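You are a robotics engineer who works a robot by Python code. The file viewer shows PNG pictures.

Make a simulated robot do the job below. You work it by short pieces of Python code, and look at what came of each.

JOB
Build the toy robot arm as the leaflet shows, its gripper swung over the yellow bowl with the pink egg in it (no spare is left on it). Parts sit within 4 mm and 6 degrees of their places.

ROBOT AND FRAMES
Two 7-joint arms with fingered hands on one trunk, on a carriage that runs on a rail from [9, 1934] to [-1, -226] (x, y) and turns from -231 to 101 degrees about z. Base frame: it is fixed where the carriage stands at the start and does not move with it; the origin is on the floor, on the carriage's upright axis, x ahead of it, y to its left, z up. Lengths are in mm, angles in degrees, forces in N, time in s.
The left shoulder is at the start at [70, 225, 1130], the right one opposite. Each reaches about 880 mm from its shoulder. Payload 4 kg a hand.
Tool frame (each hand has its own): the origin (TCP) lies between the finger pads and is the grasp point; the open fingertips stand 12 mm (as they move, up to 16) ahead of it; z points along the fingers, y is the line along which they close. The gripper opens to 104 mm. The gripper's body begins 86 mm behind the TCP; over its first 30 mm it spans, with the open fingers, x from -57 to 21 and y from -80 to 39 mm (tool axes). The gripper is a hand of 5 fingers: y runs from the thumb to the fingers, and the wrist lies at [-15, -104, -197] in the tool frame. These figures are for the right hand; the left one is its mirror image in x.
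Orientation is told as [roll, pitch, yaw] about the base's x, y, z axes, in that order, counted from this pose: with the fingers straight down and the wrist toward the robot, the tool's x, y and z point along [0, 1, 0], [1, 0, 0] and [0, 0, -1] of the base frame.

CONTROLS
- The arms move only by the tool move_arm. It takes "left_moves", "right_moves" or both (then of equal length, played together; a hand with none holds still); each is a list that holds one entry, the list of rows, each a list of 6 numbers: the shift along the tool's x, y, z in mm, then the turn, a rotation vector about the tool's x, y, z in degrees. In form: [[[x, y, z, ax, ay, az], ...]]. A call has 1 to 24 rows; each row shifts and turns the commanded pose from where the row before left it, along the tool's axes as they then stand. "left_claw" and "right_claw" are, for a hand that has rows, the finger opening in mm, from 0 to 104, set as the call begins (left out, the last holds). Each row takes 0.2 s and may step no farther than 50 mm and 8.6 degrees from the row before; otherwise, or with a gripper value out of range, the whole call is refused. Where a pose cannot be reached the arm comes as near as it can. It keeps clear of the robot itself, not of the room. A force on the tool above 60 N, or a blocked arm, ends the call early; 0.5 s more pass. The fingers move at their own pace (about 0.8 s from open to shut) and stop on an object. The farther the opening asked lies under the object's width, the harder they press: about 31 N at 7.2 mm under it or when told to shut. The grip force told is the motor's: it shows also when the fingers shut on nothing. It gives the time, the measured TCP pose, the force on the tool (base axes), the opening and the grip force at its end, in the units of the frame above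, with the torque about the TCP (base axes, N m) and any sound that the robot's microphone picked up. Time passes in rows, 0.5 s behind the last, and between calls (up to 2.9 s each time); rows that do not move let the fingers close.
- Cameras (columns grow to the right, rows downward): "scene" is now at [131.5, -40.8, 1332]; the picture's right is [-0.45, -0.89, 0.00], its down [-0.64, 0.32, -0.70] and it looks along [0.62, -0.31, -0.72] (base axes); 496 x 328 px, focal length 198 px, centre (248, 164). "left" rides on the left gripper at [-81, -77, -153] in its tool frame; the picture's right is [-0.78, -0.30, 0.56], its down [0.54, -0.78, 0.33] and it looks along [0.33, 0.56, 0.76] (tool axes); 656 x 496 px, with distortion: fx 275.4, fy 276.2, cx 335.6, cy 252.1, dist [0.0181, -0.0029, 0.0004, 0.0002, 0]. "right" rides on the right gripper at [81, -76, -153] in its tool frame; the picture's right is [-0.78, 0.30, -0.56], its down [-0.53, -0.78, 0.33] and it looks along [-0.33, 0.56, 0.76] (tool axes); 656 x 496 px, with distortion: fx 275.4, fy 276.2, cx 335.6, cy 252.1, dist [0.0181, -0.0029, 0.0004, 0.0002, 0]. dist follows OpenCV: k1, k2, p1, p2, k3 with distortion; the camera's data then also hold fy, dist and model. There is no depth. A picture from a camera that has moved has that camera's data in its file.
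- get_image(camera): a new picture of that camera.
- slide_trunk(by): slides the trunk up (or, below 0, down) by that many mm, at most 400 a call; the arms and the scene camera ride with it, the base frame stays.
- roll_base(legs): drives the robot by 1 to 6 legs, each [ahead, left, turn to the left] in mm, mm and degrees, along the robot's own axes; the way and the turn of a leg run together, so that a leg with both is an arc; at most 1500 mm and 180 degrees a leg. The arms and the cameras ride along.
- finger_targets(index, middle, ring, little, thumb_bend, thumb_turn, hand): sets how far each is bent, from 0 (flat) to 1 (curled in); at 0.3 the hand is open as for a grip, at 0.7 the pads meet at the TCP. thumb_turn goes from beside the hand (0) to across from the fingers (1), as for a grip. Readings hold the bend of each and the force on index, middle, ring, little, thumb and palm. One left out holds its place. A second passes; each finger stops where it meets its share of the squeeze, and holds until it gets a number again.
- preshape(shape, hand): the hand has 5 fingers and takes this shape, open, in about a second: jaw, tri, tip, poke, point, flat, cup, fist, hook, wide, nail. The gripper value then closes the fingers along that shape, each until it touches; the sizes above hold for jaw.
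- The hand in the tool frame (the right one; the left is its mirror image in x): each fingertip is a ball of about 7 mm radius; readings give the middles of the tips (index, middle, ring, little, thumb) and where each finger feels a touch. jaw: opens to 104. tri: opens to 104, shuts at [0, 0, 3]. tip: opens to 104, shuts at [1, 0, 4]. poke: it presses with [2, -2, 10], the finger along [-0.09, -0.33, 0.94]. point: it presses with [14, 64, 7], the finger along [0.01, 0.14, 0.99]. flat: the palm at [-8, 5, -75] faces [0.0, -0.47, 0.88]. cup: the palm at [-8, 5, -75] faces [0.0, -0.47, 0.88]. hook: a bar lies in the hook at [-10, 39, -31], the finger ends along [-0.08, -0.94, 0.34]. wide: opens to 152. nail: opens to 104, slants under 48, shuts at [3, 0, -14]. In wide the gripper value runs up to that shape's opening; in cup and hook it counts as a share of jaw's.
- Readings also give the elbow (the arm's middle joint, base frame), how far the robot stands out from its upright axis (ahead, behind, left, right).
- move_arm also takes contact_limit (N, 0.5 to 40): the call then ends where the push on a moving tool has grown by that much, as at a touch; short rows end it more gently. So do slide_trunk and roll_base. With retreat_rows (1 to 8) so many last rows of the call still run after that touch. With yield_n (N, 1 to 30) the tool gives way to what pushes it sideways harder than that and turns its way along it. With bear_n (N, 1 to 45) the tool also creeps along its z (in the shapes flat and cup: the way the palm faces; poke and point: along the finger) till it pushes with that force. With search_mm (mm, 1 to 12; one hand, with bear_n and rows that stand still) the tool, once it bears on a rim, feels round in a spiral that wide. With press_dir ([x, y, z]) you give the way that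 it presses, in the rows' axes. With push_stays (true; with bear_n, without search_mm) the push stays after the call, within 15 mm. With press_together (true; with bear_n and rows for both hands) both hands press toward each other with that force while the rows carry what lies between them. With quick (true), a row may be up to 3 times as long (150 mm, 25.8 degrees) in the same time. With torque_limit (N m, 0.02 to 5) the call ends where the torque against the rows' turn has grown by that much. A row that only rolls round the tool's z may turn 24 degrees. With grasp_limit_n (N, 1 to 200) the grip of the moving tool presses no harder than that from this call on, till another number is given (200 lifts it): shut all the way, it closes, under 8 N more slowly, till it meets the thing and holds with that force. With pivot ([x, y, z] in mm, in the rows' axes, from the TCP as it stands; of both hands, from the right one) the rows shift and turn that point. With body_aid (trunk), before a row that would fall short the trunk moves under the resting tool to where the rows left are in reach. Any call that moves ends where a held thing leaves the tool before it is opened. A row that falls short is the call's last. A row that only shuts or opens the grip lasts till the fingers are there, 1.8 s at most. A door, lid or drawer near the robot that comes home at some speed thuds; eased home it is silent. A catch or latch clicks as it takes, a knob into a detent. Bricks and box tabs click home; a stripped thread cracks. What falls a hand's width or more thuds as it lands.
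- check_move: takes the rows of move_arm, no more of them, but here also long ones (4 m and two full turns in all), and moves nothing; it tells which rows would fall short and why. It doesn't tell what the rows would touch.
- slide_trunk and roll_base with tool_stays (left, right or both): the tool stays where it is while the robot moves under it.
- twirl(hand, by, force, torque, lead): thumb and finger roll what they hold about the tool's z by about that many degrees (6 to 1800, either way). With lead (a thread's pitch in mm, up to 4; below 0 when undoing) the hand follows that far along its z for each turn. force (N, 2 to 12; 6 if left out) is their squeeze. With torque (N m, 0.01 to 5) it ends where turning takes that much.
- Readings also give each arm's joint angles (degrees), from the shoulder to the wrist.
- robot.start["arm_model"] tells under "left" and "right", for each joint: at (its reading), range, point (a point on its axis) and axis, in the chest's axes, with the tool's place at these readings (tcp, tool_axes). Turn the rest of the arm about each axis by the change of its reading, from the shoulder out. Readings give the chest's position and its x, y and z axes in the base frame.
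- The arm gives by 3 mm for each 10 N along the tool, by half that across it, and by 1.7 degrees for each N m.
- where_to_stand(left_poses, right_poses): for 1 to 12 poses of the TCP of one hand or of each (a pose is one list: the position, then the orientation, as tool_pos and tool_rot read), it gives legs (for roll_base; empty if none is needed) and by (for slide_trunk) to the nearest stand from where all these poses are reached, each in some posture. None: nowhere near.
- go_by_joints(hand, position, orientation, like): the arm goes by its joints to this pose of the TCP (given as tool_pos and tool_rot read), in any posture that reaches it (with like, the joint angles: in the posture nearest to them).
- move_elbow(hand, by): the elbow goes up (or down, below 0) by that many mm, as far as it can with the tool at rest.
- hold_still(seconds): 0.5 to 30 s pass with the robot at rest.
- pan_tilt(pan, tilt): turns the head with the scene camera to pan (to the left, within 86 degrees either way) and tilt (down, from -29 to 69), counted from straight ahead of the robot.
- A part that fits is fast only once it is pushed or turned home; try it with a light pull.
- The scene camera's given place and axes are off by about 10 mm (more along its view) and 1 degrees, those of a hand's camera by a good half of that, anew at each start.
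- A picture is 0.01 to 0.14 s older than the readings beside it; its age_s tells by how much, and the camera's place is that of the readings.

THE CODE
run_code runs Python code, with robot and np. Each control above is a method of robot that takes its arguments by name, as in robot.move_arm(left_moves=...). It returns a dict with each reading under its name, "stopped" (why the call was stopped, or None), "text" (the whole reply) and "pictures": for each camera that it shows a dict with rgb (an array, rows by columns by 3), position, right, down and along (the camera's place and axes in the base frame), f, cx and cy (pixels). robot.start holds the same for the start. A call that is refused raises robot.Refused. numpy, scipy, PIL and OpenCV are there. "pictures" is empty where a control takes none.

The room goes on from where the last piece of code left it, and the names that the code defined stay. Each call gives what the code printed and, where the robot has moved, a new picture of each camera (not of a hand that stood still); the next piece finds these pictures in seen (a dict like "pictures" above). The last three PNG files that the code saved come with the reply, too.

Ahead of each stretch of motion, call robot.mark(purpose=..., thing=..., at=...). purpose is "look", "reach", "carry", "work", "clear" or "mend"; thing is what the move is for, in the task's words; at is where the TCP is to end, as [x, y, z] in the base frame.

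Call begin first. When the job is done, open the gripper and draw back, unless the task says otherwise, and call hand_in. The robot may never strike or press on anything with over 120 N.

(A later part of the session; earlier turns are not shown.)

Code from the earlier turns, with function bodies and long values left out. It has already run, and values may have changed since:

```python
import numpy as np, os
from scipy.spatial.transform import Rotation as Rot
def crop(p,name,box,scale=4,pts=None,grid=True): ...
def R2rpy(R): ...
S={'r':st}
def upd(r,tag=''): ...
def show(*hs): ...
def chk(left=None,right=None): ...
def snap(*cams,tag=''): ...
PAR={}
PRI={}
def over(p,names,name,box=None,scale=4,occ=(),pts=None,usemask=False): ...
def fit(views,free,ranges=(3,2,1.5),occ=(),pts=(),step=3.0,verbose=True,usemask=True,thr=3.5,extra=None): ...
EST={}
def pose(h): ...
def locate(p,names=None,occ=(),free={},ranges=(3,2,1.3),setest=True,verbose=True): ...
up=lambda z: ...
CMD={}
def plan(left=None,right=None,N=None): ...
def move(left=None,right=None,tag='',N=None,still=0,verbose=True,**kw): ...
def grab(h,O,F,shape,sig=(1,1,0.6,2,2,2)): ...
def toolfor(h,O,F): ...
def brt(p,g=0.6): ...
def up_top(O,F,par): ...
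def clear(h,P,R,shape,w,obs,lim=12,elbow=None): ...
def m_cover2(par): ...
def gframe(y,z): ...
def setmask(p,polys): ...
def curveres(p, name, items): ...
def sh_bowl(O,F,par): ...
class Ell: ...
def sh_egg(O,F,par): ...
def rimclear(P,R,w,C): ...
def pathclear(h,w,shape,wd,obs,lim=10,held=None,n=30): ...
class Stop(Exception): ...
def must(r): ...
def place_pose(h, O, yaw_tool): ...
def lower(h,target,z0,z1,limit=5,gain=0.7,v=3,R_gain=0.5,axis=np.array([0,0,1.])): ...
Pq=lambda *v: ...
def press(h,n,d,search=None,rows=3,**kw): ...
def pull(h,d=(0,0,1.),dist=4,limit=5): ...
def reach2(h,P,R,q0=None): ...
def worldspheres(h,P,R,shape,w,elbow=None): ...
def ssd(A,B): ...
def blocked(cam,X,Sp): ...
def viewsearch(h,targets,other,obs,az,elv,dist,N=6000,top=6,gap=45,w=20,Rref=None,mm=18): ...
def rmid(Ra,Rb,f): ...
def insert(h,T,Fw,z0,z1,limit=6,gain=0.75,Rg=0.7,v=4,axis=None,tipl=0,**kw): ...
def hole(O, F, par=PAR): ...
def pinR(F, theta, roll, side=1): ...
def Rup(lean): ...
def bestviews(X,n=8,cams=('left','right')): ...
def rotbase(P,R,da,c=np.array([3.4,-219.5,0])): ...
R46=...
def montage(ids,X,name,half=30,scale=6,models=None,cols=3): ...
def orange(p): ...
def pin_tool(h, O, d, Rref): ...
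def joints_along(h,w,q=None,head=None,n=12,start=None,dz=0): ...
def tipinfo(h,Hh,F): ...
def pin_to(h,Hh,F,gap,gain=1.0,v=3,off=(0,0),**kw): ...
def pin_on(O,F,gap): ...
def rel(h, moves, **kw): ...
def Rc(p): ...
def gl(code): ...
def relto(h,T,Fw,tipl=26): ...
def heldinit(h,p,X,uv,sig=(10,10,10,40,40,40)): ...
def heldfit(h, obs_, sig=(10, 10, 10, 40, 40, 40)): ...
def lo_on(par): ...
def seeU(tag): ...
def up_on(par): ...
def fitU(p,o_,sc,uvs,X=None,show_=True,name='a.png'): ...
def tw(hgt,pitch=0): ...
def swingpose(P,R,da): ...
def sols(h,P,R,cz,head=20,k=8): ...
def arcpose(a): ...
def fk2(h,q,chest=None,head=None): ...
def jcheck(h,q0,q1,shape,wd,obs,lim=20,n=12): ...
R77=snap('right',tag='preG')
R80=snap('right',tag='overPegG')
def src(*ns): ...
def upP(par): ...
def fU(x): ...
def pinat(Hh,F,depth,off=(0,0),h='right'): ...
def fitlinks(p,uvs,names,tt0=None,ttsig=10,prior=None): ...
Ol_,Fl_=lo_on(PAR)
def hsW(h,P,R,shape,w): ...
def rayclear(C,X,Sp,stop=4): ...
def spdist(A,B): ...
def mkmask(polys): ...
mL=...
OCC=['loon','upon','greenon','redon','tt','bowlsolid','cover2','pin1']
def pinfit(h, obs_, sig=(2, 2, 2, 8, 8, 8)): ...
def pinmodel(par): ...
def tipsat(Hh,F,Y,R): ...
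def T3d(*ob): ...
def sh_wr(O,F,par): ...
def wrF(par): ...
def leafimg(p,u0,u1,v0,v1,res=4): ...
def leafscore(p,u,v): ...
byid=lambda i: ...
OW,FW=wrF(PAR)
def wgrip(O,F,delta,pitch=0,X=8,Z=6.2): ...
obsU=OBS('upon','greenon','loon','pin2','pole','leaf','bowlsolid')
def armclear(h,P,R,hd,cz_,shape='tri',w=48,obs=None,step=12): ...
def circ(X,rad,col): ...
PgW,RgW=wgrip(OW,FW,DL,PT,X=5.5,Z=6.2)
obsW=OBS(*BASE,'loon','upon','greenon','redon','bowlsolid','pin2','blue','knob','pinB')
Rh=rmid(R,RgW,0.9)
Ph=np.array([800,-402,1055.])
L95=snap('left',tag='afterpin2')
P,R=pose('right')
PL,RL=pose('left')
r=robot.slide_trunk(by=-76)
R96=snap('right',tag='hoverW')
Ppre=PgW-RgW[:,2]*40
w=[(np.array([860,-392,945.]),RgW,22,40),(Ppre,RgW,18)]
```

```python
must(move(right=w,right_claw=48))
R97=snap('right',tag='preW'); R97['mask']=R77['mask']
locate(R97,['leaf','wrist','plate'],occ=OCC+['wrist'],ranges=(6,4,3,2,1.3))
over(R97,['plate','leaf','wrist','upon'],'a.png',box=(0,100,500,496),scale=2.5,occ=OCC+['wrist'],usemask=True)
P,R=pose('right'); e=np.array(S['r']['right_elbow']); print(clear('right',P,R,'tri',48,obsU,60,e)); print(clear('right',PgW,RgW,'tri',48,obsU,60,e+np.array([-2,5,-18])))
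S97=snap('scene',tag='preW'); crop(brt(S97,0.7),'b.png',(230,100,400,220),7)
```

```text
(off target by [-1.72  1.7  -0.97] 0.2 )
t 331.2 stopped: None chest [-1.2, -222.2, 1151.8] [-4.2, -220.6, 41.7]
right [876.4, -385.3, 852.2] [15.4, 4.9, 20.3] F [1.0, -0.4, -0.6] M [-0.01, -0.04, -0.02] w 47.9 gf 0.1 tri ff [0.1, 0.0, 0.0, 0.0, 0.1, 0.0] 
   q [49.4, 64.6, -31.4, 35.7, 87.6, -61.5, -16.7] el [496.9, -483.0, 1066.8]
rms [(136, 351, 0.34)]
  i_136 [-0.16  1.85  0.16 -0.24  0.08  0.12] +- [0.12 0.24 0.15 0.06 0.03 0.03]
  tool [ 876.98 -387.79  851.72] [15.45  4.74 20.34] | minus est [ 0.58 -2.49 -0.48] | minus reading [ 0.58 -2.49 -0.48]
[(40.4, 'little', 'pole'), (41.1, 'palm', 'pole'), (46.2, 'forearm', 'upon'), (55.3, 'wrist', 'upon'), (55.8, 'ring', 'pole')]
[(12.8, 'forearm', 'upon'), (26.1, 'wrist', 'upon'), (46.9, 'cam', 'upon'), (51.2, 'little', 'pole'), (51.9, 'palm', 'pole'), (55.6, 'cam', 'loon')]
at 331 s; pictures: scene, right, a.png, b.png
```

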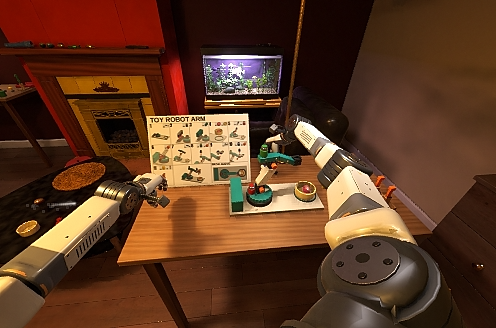

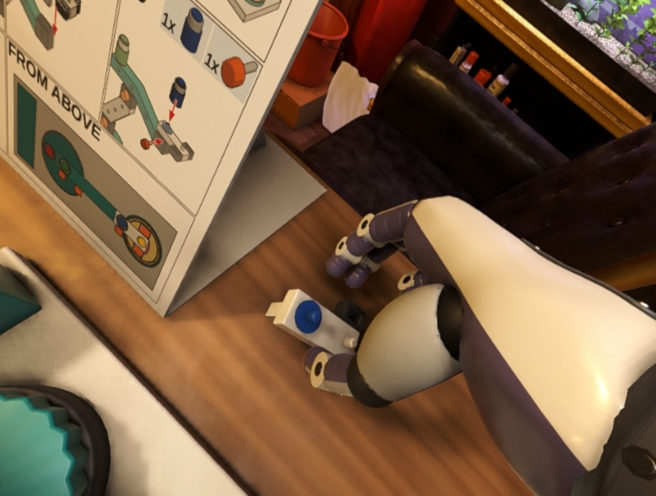

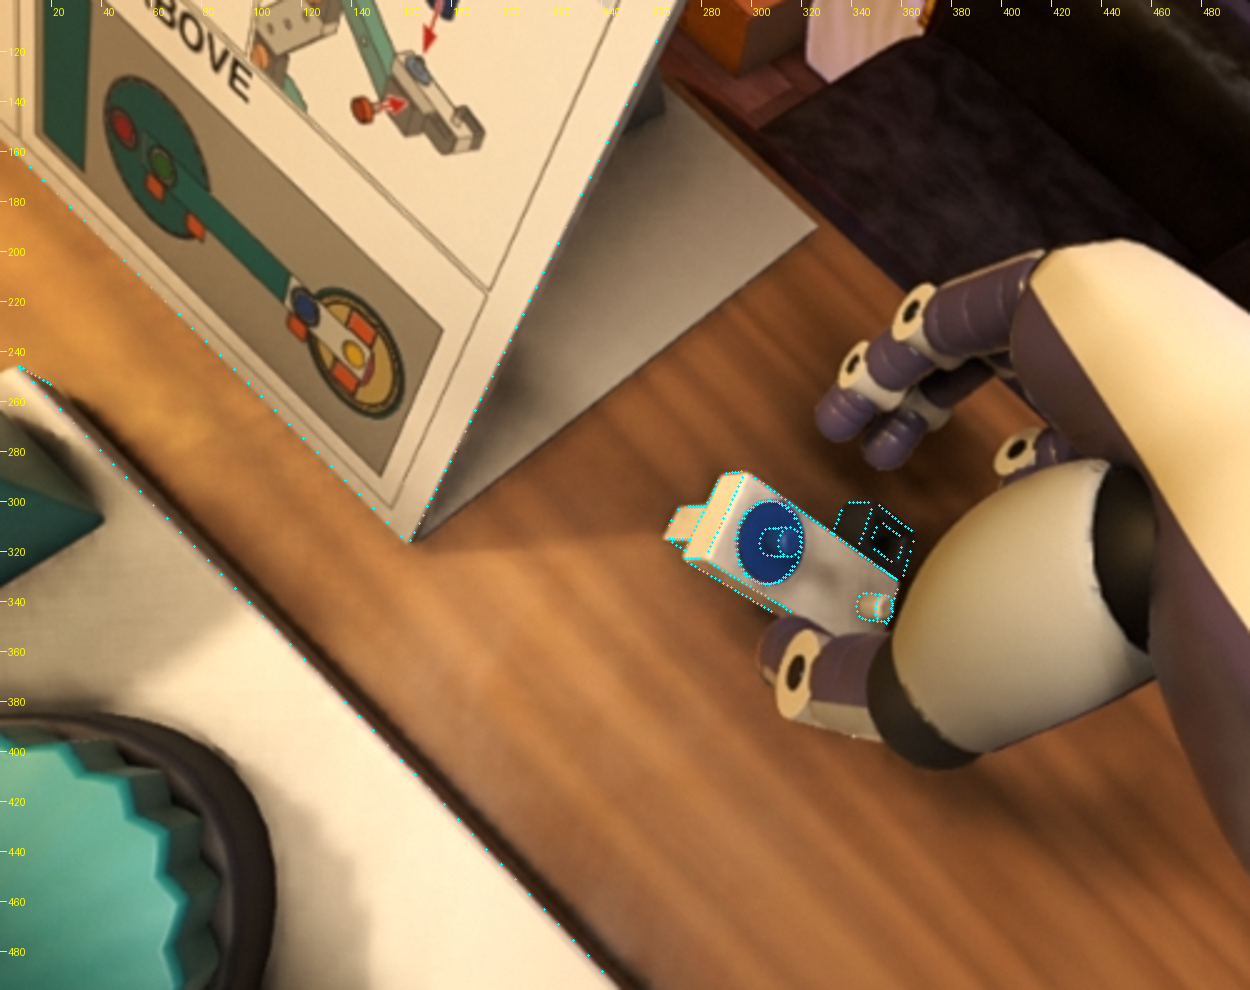

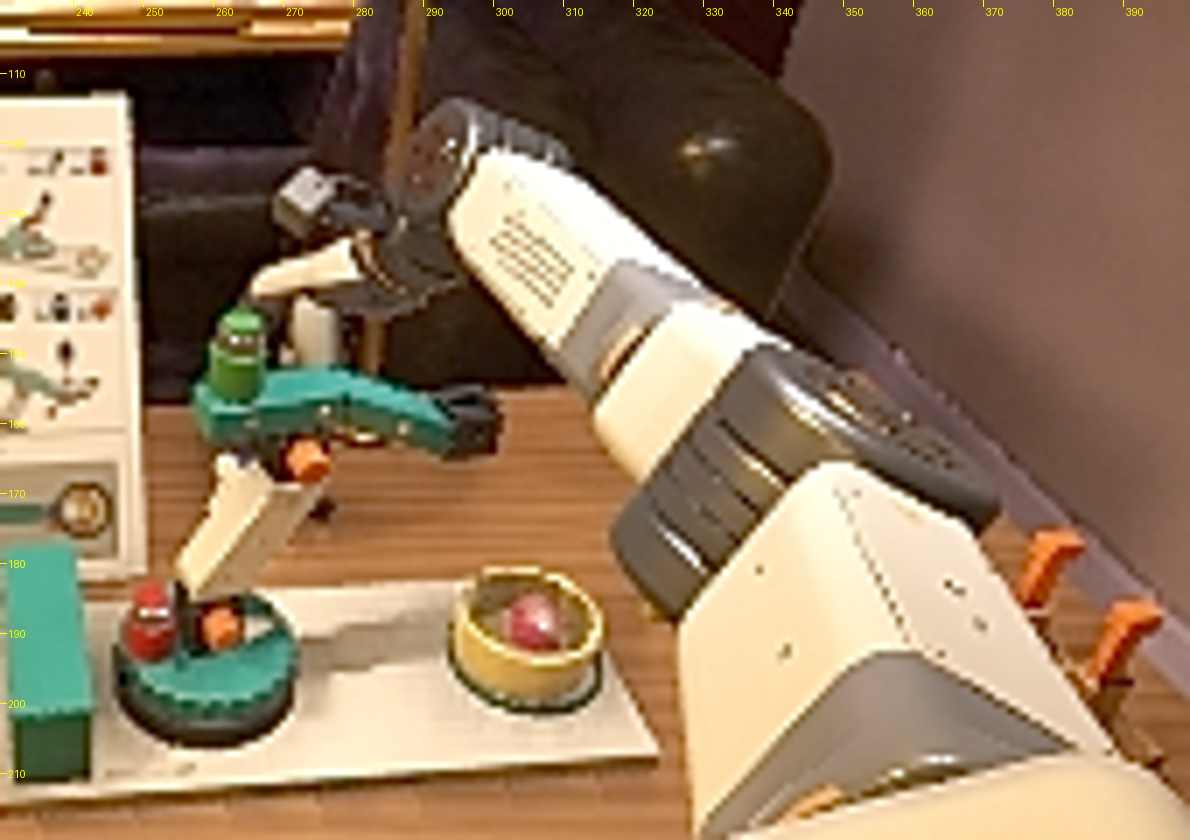

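```python
must(move(right=[(PgW,RgW,6)]))
R98=snap('right',tag='atW'); R98['mask']=R77['mask']
locate(R98,['leaf','wrist','plate'],occ=OCC+['wrist'],ranges=(6,4,3,2,1.3))
P,R=pose('right'); e=np.array(S['r']['right_elbow']); print(clear('right',P,R,'tri',48,obsU,60,e))
T_=np.array(S['r']['right_fingertips']); print(np.round((P+T_@R.T-OW)@FW,1)[[0,1,4]])
over(R98,['plate','leaf','wrist','upon'],'a.png',box=(200,180,480,430),scale=4,occ=OCC+['wrist'],usemask=True)
```

```text
(off target by [ 2.45  1.94 -1.51] 0.4 )
t 333.3 stopped: None chest [-0.5, -223.2, 1151.6] [-4.2, -220.5, 41.7]
right [873.9, -376.3, 813.2] [14.9, 5.0, 20.4] F [-1.0, -0.2, 0.2] M [-0.02, -0.01, -0.01] w 47.9 gf 0.0 tri ff [0.1, 0.0, 0.1, 0.0, 0.0, 0.0] 
   q [45.9, 62.3, -30.8, 34.9, 87.9, -57.8, -17.5] el [494.3, -478.1, 1049.9]
rms [(138, 290, 0.41)]
  i_138 [-0.1   1.77  1.04 -0.16  0.09  0.11] +- [0.1  0.2  0.13 0.07 0.03 0.03]
  tool [ 873.   -378.15  813.48] [14.96  5.09 20.2 ] | minus est [-0.9  -1.85  0.28] | minus reading [-0.9  -1.85  0.28]
[(12.9, 'forearm', 'upon'), (27.5, 'wrist', 'upon'), (49.1, 'cam', 'upon'), (50.4, 'little', 'pole'), (51.1, 'palm', 'pole'), (57.2, 'cam', 'loon')]
[[ -0.6  31.7   0.7]
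 [ 15.8  31.9   4.3]
 [  6.1 -30.5   8.9]]
at 333 s; pictures: scene, right, a.png
```

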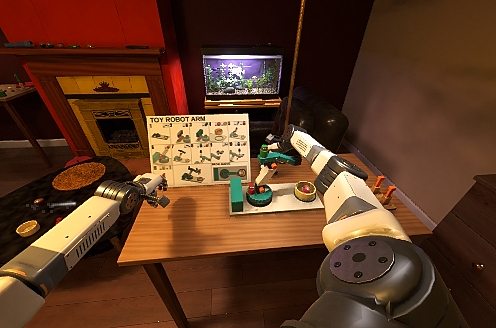

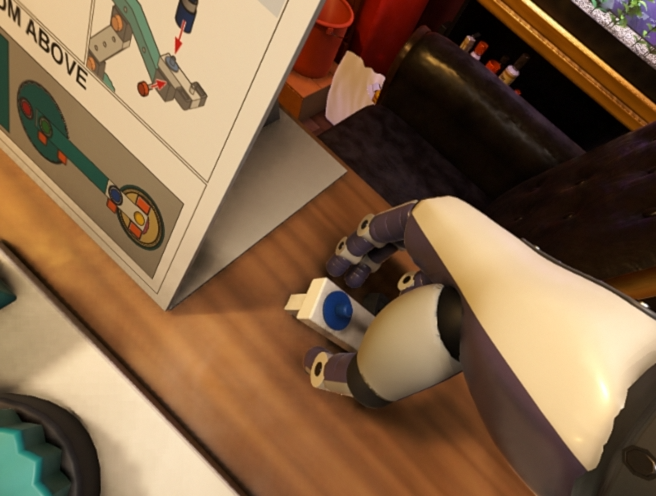

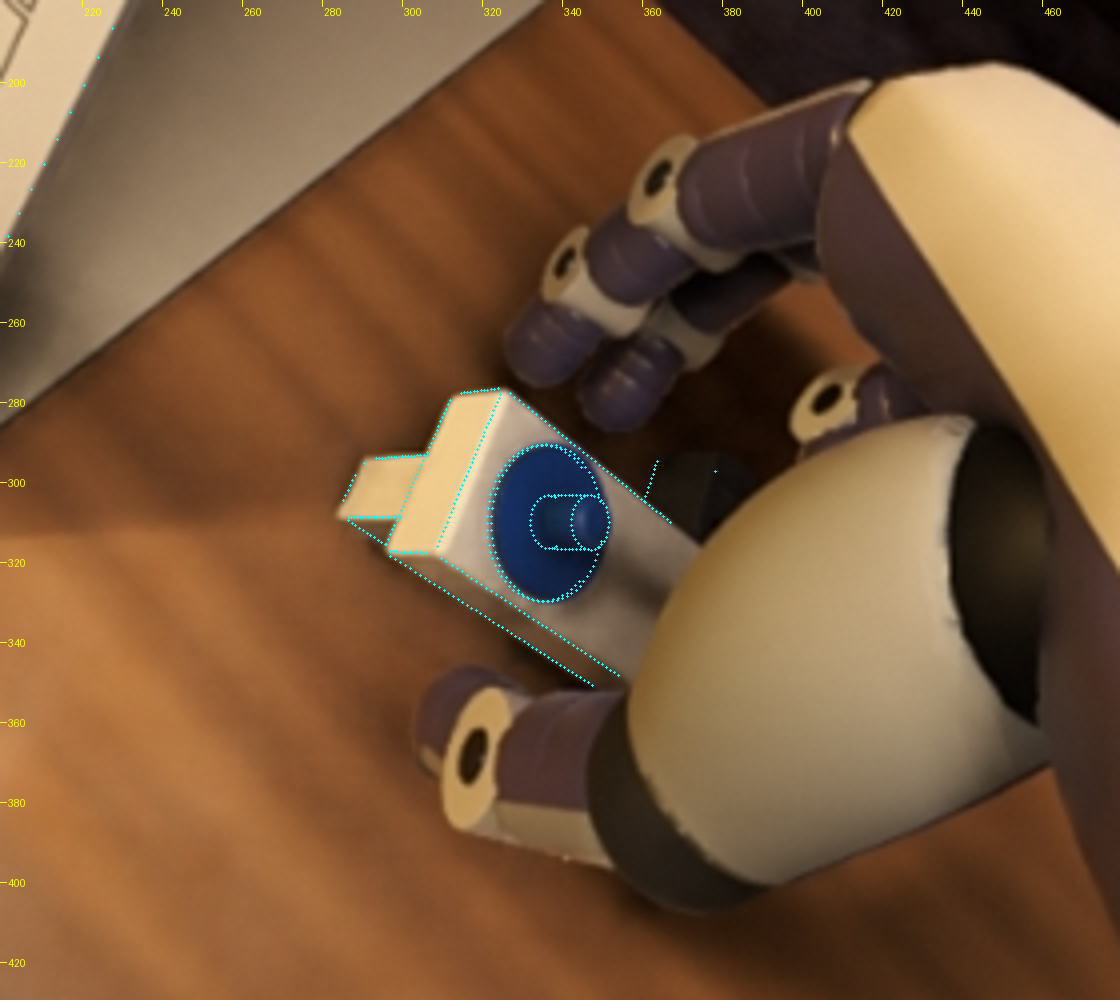

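```python
r=rel('right',[(FW[:,2]*1.0,1),((0,0,0),5)],right_claw=0,grasp_limit_n=13)
R99=snap('right',tag='gripW'); R99['mask']=R80['mask']
locate(R99,['leaf','plate'],occ=OCC+['wrist'],ranges=(4,3,2,1.3))
wr0=PAR['wr_p'].copy(); PRI['wr_p']=(wr0.copy(),np.array([2,2,0.7,3,1.5,2.]))
fit([(R99,['wrist'])],{'wr_p':[0,1,2,3,4,5]},ranges=(5,3,2,1.3),occ=['wrist'],step=2.0)
O,F=wrF(PAR); P,R=pose('right')
T_=np.array(S['r']['right_fingertips']); print(np.round((P+T_@R.T-O)@F,1)[[0,1,4]])
over(R99,['plate','leaf','wrist'],'a.png',box=(250,220,420,400),scale=6,occ=OCC+['wrist'],usemask=True)
```

```text
>> []
t 335.0 stopped: None chest [-0.6, -223.1, 1151.6] [-4.2, -220.5, 41.7]
right [873.4, -377.5, 816.3] [14.9, 4.9, 20.4] F [-0.2, 0.3, -0.6] M [-0.01, 0.01, 0.01] w 23.3 gf 13.1 tri ff [6.6, 5.5, 0.0, 0.0, 12.2, 0.0] 
   q [45.8, 62.4, -30.8, 35.1, 87.9, -57.8, -17.4] el [498.3, -478.8, 1046.7]
   tips [9.7, 17.2, 3.4] [-0.2, -20.1, 3.2]
rms [(139, 101, 0.26)]
  i_139 [ 0.18  0.58 -1.27 -0.12  0.11  0.04] +- [0.25 0.27 0.31 0.07 0.04 0.04]
  tool [ 873.21 -378.64  815.83] [14.92  5.12 20.25] | minus est [-0.19 -1.14 -0.47] | minus reading [-0.19 -1.14 -0.47]
rms [(139, 260, 0.43)]
  wr_p [ 868.26 -370.61  810.6   -71.57   26.46   -2.19] +- [0.13 0.06 0.34 0.15 0.23 0.21]
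[[ -2.7  18.8   2.6]
 [ 15.3  20.7   5.7]
 [  6.5 -18.4   6.9]]
at 335 s; pictures: scene, right, a.png
```

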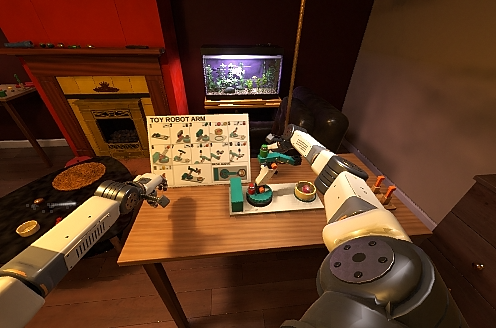

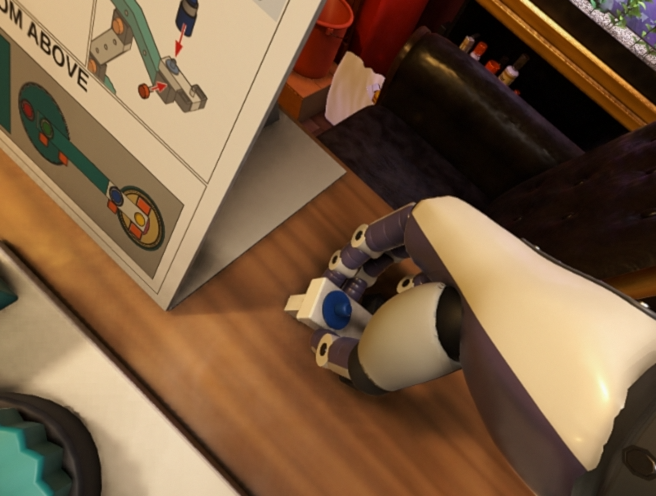

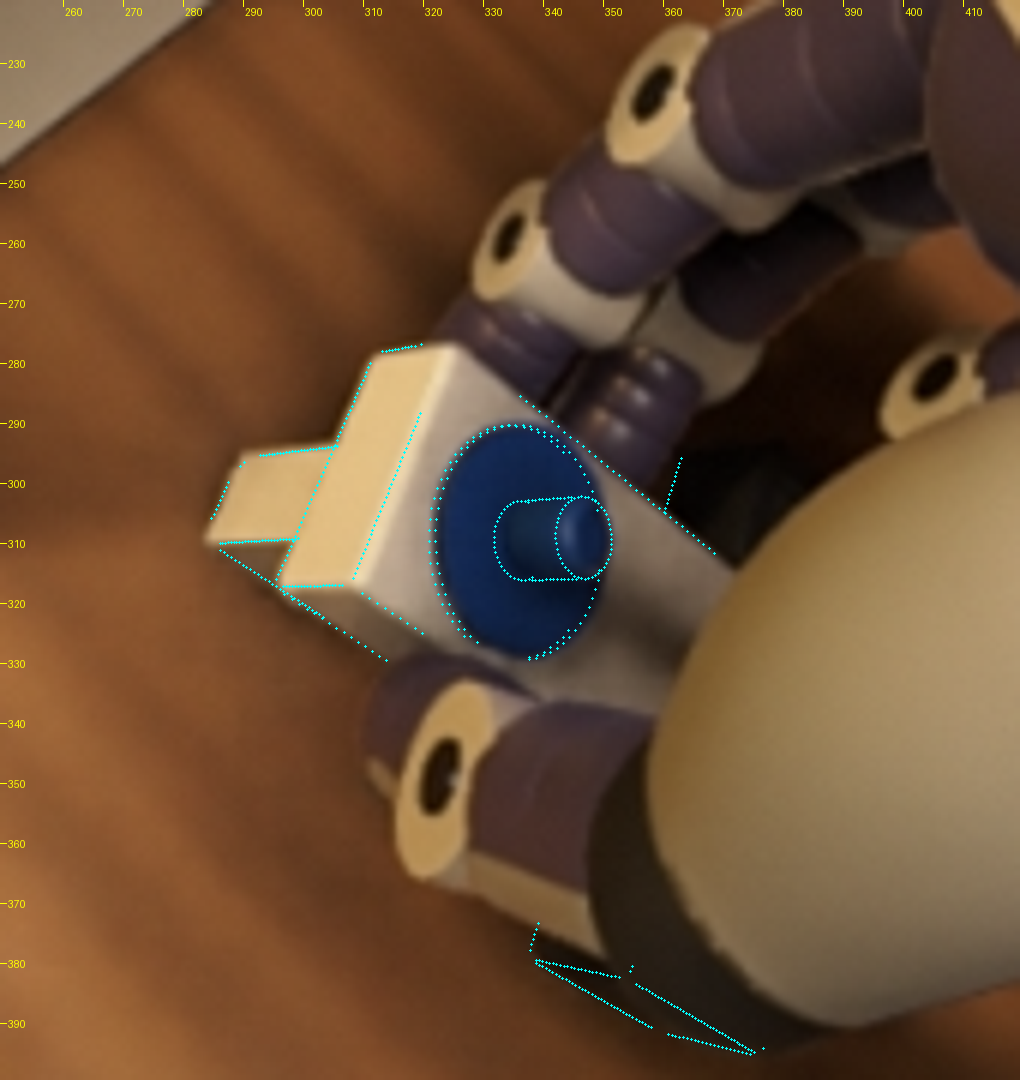

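```python
O,F=wrF(PAR); grab('right',O-up(0.8),Rot.from_matrix([F,FW]).mean([0.7,0.3]).as_matrix(),sh_wr,sig=(1,1,1,1.5,1.5,1.5))
L95['mask']=mL.copy(); locate(L95,['plate','leaf','cover2','drum'],occ=OCC,ranges=(5,3,2,1.3))
print(PAR['tt'],PAR['loT'],PAR['upT'])
PRI['tt']=(PAR['tt'].copy(),np.array([2.]))
fit([(L95,['loon','upon','pin1','redon','tt']),(R96,['upon'])],{'tt':[0],'loT':[1,2,3],'upT':[0,1,2,3]},ranges=(3,2,1.3),occ=OCC+['pin2'])
Ou,Fu=up_on(PAR); T3=up_top(Ou,Fu,PAR); print(T3,np.degrees(Rot.from_matrix(Fu).as_euler('ZYX')))
over(brt(R96,0.6),['upon'],'a.png',box=(285,405,385,496),scale=9,occ=OCC)
over(brt(L95,0.6),['upon','loon','pin2'],'b.png',box=(400,0,600,150),scale=6,occ=OCC+['pin2'])
```

```text
rms [(134, 469, 0.32)]
  i_134 [ 0.79 -0.72  0.22 -0.07 -0.07 -0.03] +- [0.18 0.18 0.07 0.03 0.03 0.02]
  tool [ 728.83 -223.23  935.97] [  8.4  -17.86 -34.46] | minus est [  51.03 -268.83   76.57] | minus reading [-0.97 -1.13  0.97]
[-81.19] [ 0.99  0.48 -1.25  2.16] [-0.26  0.52 -0.79  0.44]
rms [(134, 553, 0.4), (135, 303, 0.49)]
  tt [-78.57] +- [0.12]
  loT [ 0.99  0.9  -1.33 -0.  ] +- [0.02 0.08 0.21]
  upT [-0.34  0.32 -0.13 -0.05] +- [0.04 0.06 0.13 0.18]
[ 729.53 -458.73  962.98] [-78.63   1.22  -1.46]
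at 335 s; pictures: a.png, b.png
```

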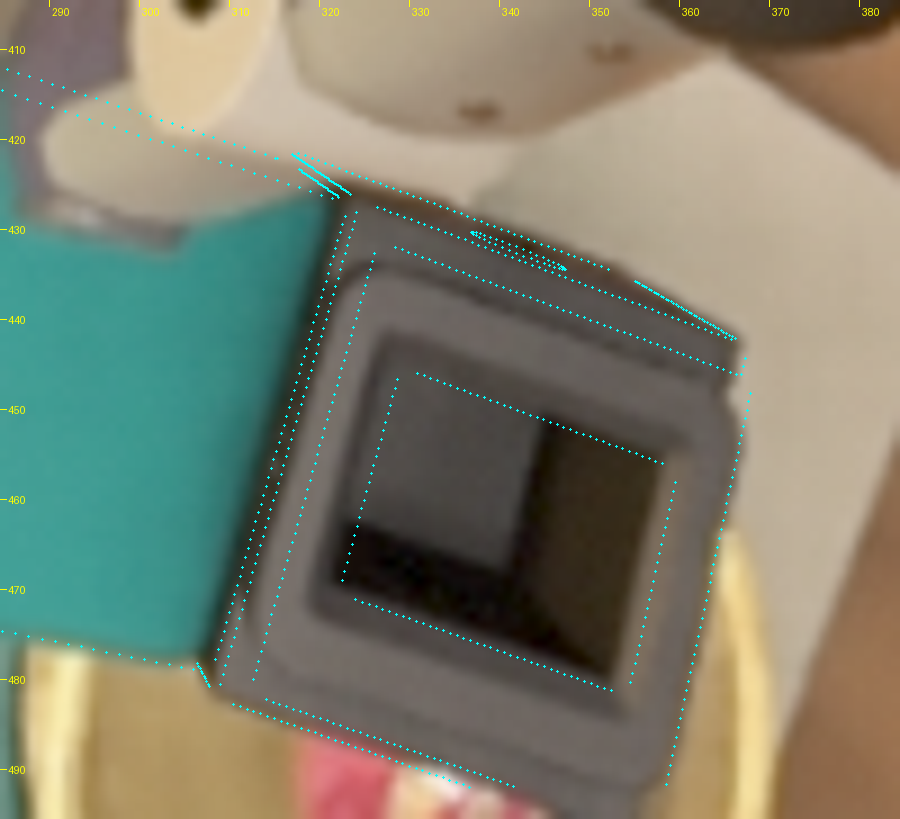

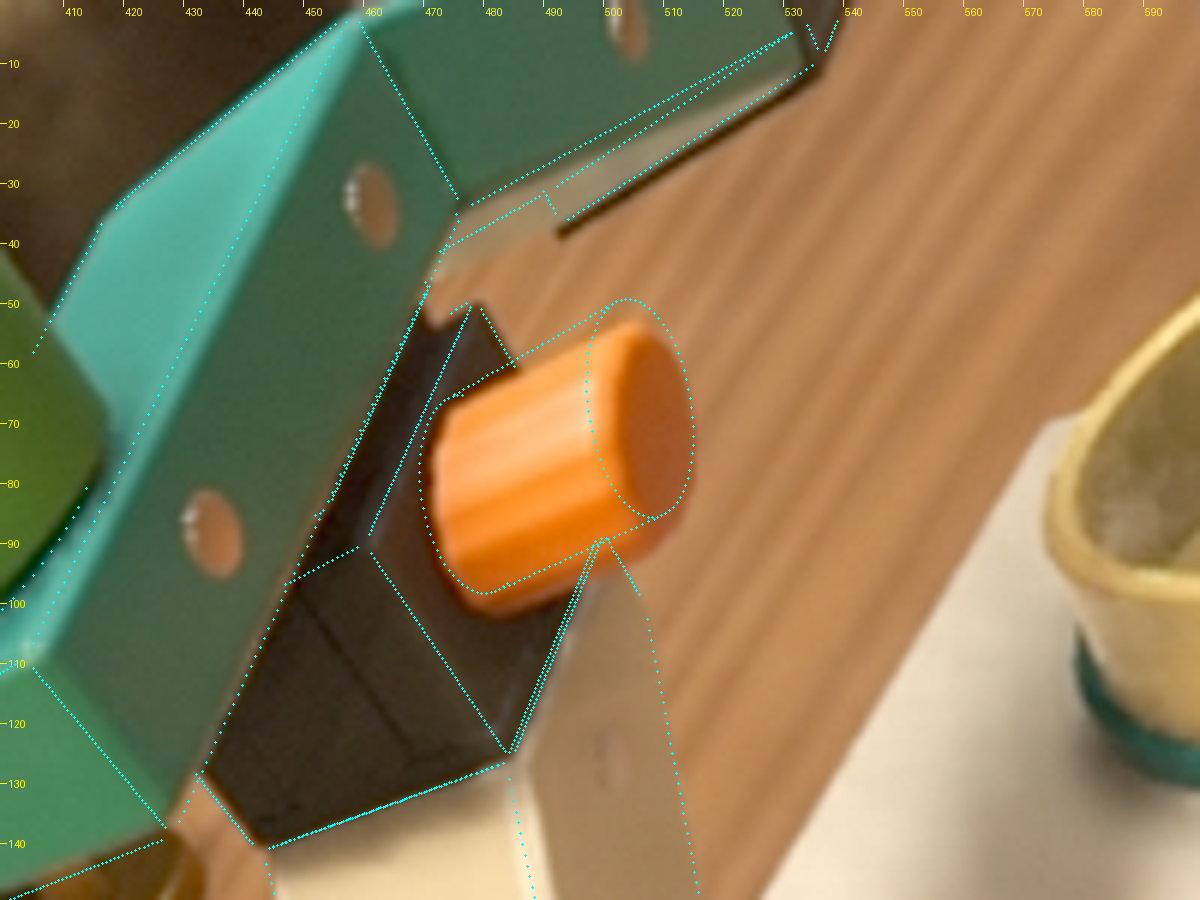

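```python
F3=Fu.copy(); P,R=pose('right')
Pp,Rp_=toolfor('right',T3+F3[:,2]*35,F3); print(Pp,R2rpy(Rp_))
w=[(P+up(25),R,8,10),(np.array([858,-395,935.]),R,30,40),(np.array([805,-435,1030.]),rmid(R,Rp_,0.6),35,40),(Pp+np.array([12,-2,22.]),Rp_,25,15),(Pp,Rp_,10)]
pathclear('right',w,'tri',24,obsW,35,held=True)
q_=joints_along('right',w,n=10)
print(len(plan(None,w)['right'])); chk(right=w)
```

```text
[ 733.76 -464.45 1007.35] [-10.66   5.27  10.66]
path: [(2.6, ('held', 'tabletop'), 0), (8.2, ('held', 'upon'), 29), (24.0, ('middle', 'tabletop'), 0), (28.6, ('index', 'tabletop'), 0), (30.0, ('thumb', 'tabletop'), 0), (30.5, ('wrist', 'upon'), 0), (31.0, ('index', 'upon'), 29), (34.7, ('middle', 'upon'), 29), (34.7, ('thumb', 'upon'), 29)]
[ 873. -379.  823.] [ 45.  63. -29.  37.  87. -59. -16.] [ 495. -484. 1050.] 639
[ 873. -379.  836.] [ 45.  64. -29.  38.  86. -60. -15.] [ 494. -488. 1054.] 637
[ 868. -384.  871.] [ 45.  68. -28.  44.  86. -63. -11.] [ 490. -505. 1067.] 628
[ 860. -392.  917.] [ 46.  73. -28.  49.  87. -66.  -7.] [ 484. -524. 1087.] 617
[ 842. -407.  964.] [ 44.  80. -29.  60.  86. -68.   1.] [ 468. -553. 1114.] 591
[ 816. -427. 1009.] [ 52.  89. -40.  72.  83. -70.   9.] [ 446. -581. 1152.] 559
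[ 782. -447. 1029.] [ 49.  98. -41.  83.  81. -70.  17.] [ 416. -607. 1184.] 520
[ 747. -465. 1026.] [ 48. 106. -46.  94.  78. -67.  24.] [ 385. -625. 1215.] 478
[ 738. -465. 1014.] [ 48. 108. -49.  97.  79. -65.  26.] [ 377. -628. 1220.] 467
[ 734. -464. 1007.] [ 51. 108. -52.  98.  78. -64.  27.] [ 374. -630. 1217.] 463
16
check (16 rows): every row is in reach
right fingertips at the last pose, as now bent (base frame): [[750.0, -452.0, 999.0], [753.0, -470.0, 1002.0], [735.0, -477.0, 1069.0], [738.0, -486.0, 1078.0], [714.0, -468.0, 1005.0]]
at 335 s; pictures: scene
```

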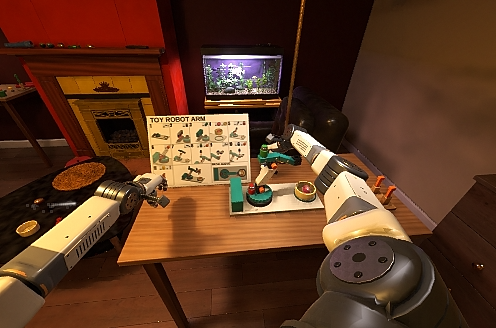

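```python
robot.mark(purpose='carry',thing='wrist part',at=[float(x) for x in toolfor('right',T3+F3[:,2]*1.25,F3)[0]])
must(move(right=w,still=1))
R100=snap('right',tag='overS3'); R100['mask']=R80['mask']
locate(R100,['leaf','plate','cover2','drum'],occ=OCC+['held_right'],ranges=(6,4,3,2,1.3))
over(R100,['plate','leaf','cover2','held_right','upon','greenon'],'a.png',box=(0,0,656,496),scale=2,occ=OCC+['held_right'],usemask=True)
over(brt(R100,0.6),['held_right','upon'],'b.png',box=(220,240,400,400),scale=6,occ=['held_right','upon'],usemask=True)
relto('right',T3,F3)
```

```text
(off target by [2.34 1.55 1.65] 0.1 )
t 338.7 stopped: None chest [-1.7, -222.8, 1148.8] [-4.2, -220.5, 41.7]
right [736.1, -462.9, 1009.0] [-10.6, 5.4, 10.7] F [-0.2, -0.5, -1.5] M [0.0, -0.01, -0.03] w 23.1 gf 13.3 tri ff [6.5, 5.5, 0.0, 0.0, 11.9, 0.0] 
   q [44.9, 108.3, -47.4, 97.3, 79.5, -63.0, 26.7] el [375.8, -629.2, 1222.6]
rms [(140, 197, 0.29)]
  i_140 [-0.43  0.33 -0.56 -0.17  0.08  0.01] +- [0.26 0.31 0.18 0.04 0.05 0.03]
  tool [ 735.16 -463.74 1008.32] [-10.56   5.44  10.72] | minus est [-0.94 -0.84 -0.68] | minus reading [-0.94 -0.84 -0.68]
root [-0.46  1.45 36.01] tip [-0.51  1.38 10.01] rot [-0.17  0.1   0.05]
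at 339 s; pictures: scene, right, a.png, b.png
```

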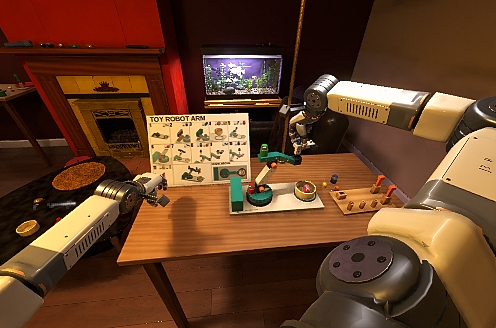

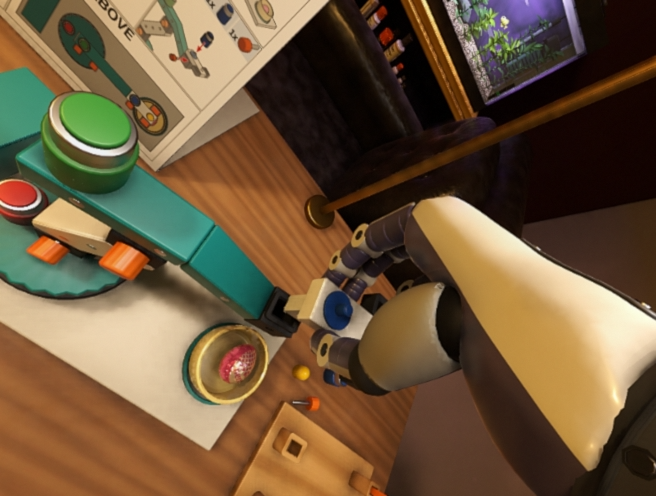

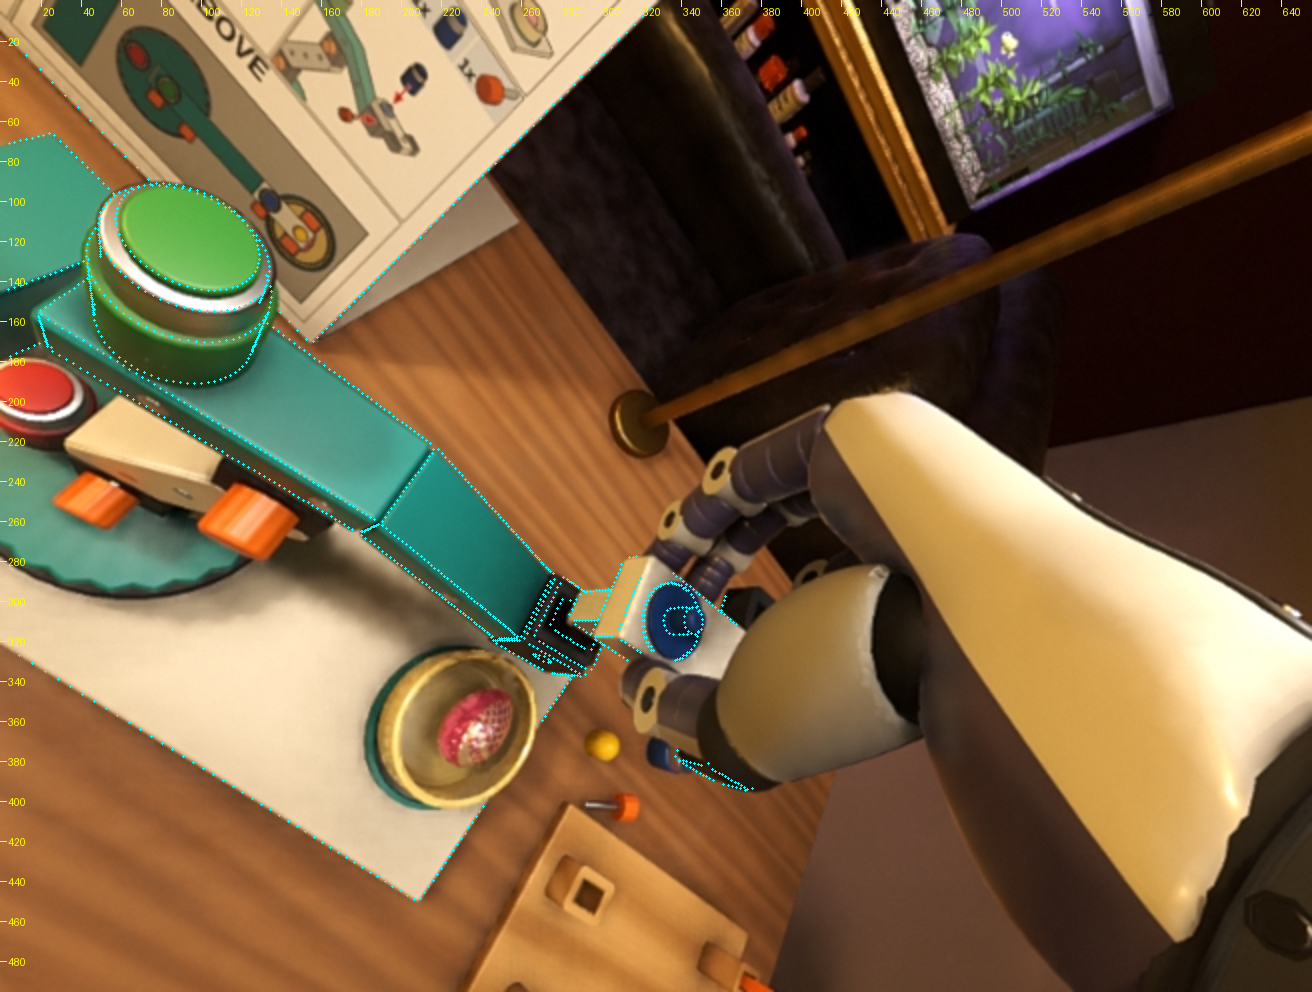

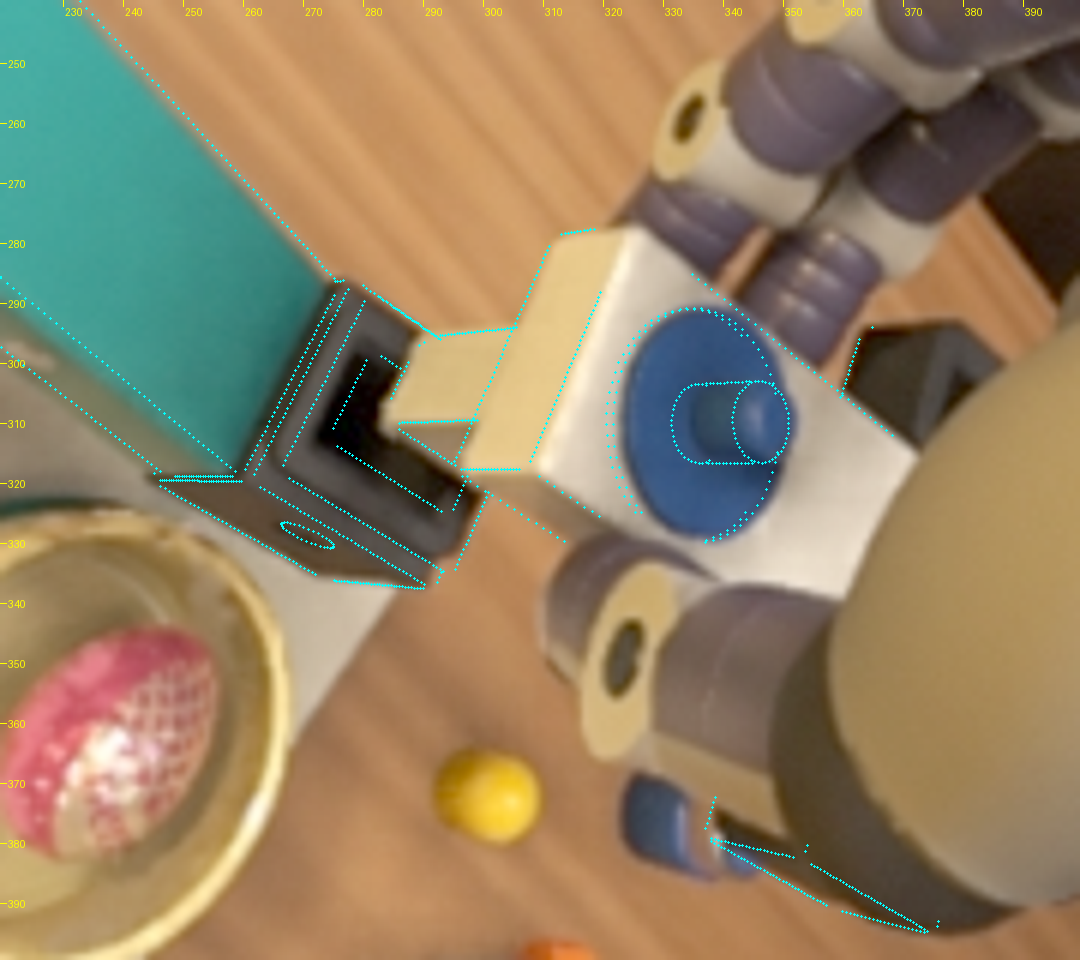

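```python
PRI['held_right']=(np.zeros(6),np.array([0.8,0.8,0.8,1.5,4,1.5]))
fit([(R100,['held_right'])],{'held_right':[0,1,2,3,4,5]},ranges=(4,3,2,1.3),occ=['held_right'],step=1.5)
fit([(R100,['upon']),(R96,['upon'])],{'upT':[0,1,2,3]},ranges=(3,2,1.3),occ=OCC+['pin2','held_right'],step=2)
Ou,Fu=up_on(PAR); T3=up_top(Ou,Fu,PAR); F3=Fu.copy(); print(T3,np.degrees(Rot.from_matrix(Fu).as_euler('ZYX')))
over(brt(R100,0.6),['held_right','upon'],'b.png',box=(230,260,390,370),scale=7,occ=['held_right','upon'],usemask=True)
relto('right',T3,F3)
```

```text
rms [(140, 327, 0.49)]
  held_right [ 0.12 -0.29 -1.37  0.28  1.16 -0.69] +- [0.14 0.13 0.28 0.18 0.17 0.12]
rms [(140, 371, 0.4), (135, 397, 0.47)]
  upT [-0.89  0.17 -0.1  -0.14] +- [0.06 0.05 0.03 0.02]
[ 729.35 -458.74  962.68] [-78.72   1.07  -1.44]
root [-0.86  1.34 37.79] tip [-1.52  1.07 11.8 ] rot [-0.59  1.44  0.69]
at 339 s; pictures: b.png
```

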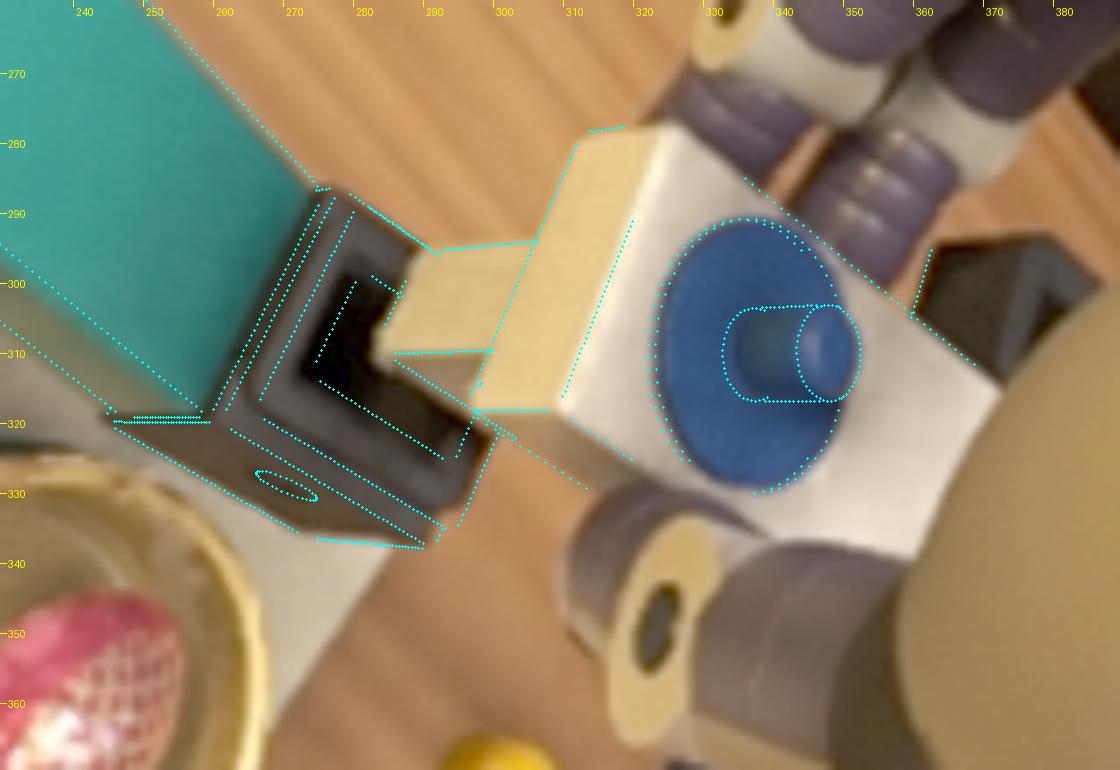

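```python
PAR['held_right'][:3]+=np.array([-0.4,0.66,0.9]); relto('right',T3,F3)
r=insert('right',T3,F3,30,3.0,limit=4,gain=0.85,Rg=0.9,v=3,tipl=26)
R101=snap('right',tag='inS3'); R101['mask']=R80['mask']
locate(R101,['leaf','plate','cover2','drum'],occ=OCC+['held_right'],ranges=(6,4,3,2,1.3))
relto('right',T3,F3)
over(brt(R101,0.6),['held_right','upon'],'b.png',box=(230,240,400,380),scale=7,occ=['held_right','upon'],usemask=True)
```

```text
root [-0.28  1.94 36.94] tip [-0.94  1.67 10.95] rot [-0.59  1.44  0.69]
t 341.7 stopped: None chest [-1.9, -223.0, 1148.8] [-4.2, -220.6, 41.6]
right [732.7, -462.5, 972.7] [-11.7, 4.9, 10.1] F [0.0, -1.1, 1.6] M [0.02, 0.01, 0.05] w 23.4 gf 13.8 tri ff [6.7, 5.9, 0.0, 0.0, 12.6, 0.0] 
   q [43.5, 108.6, -52.4, 100.0, 75.1, -57.6, 32.0] el [374.3, -630.0, 1225.2]
now [-0.49  0.49  2.25] [-0.06  0.14  0.07]
rms [(141, 157, 0.33)]
  i_141 [-0.02 -0.19  0.33 -0.09  0.14  0.05] +- [0.25 0.3  0.18 0.04 0.05 0.03]
  tool [ 731.83 -463.63  972.56] [-11.73   4.88  10.11] | minus est [-0.71 -0.44 -1.26] | minus reading [-0.87 -1.13 -0.14]
root [-0.19 -0.26  0.98] tip [ -0.32  -0.28 -25.02] rot [-0.04  0.28  0.16]
at 342 s; pictures: scene, right, b.png
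```

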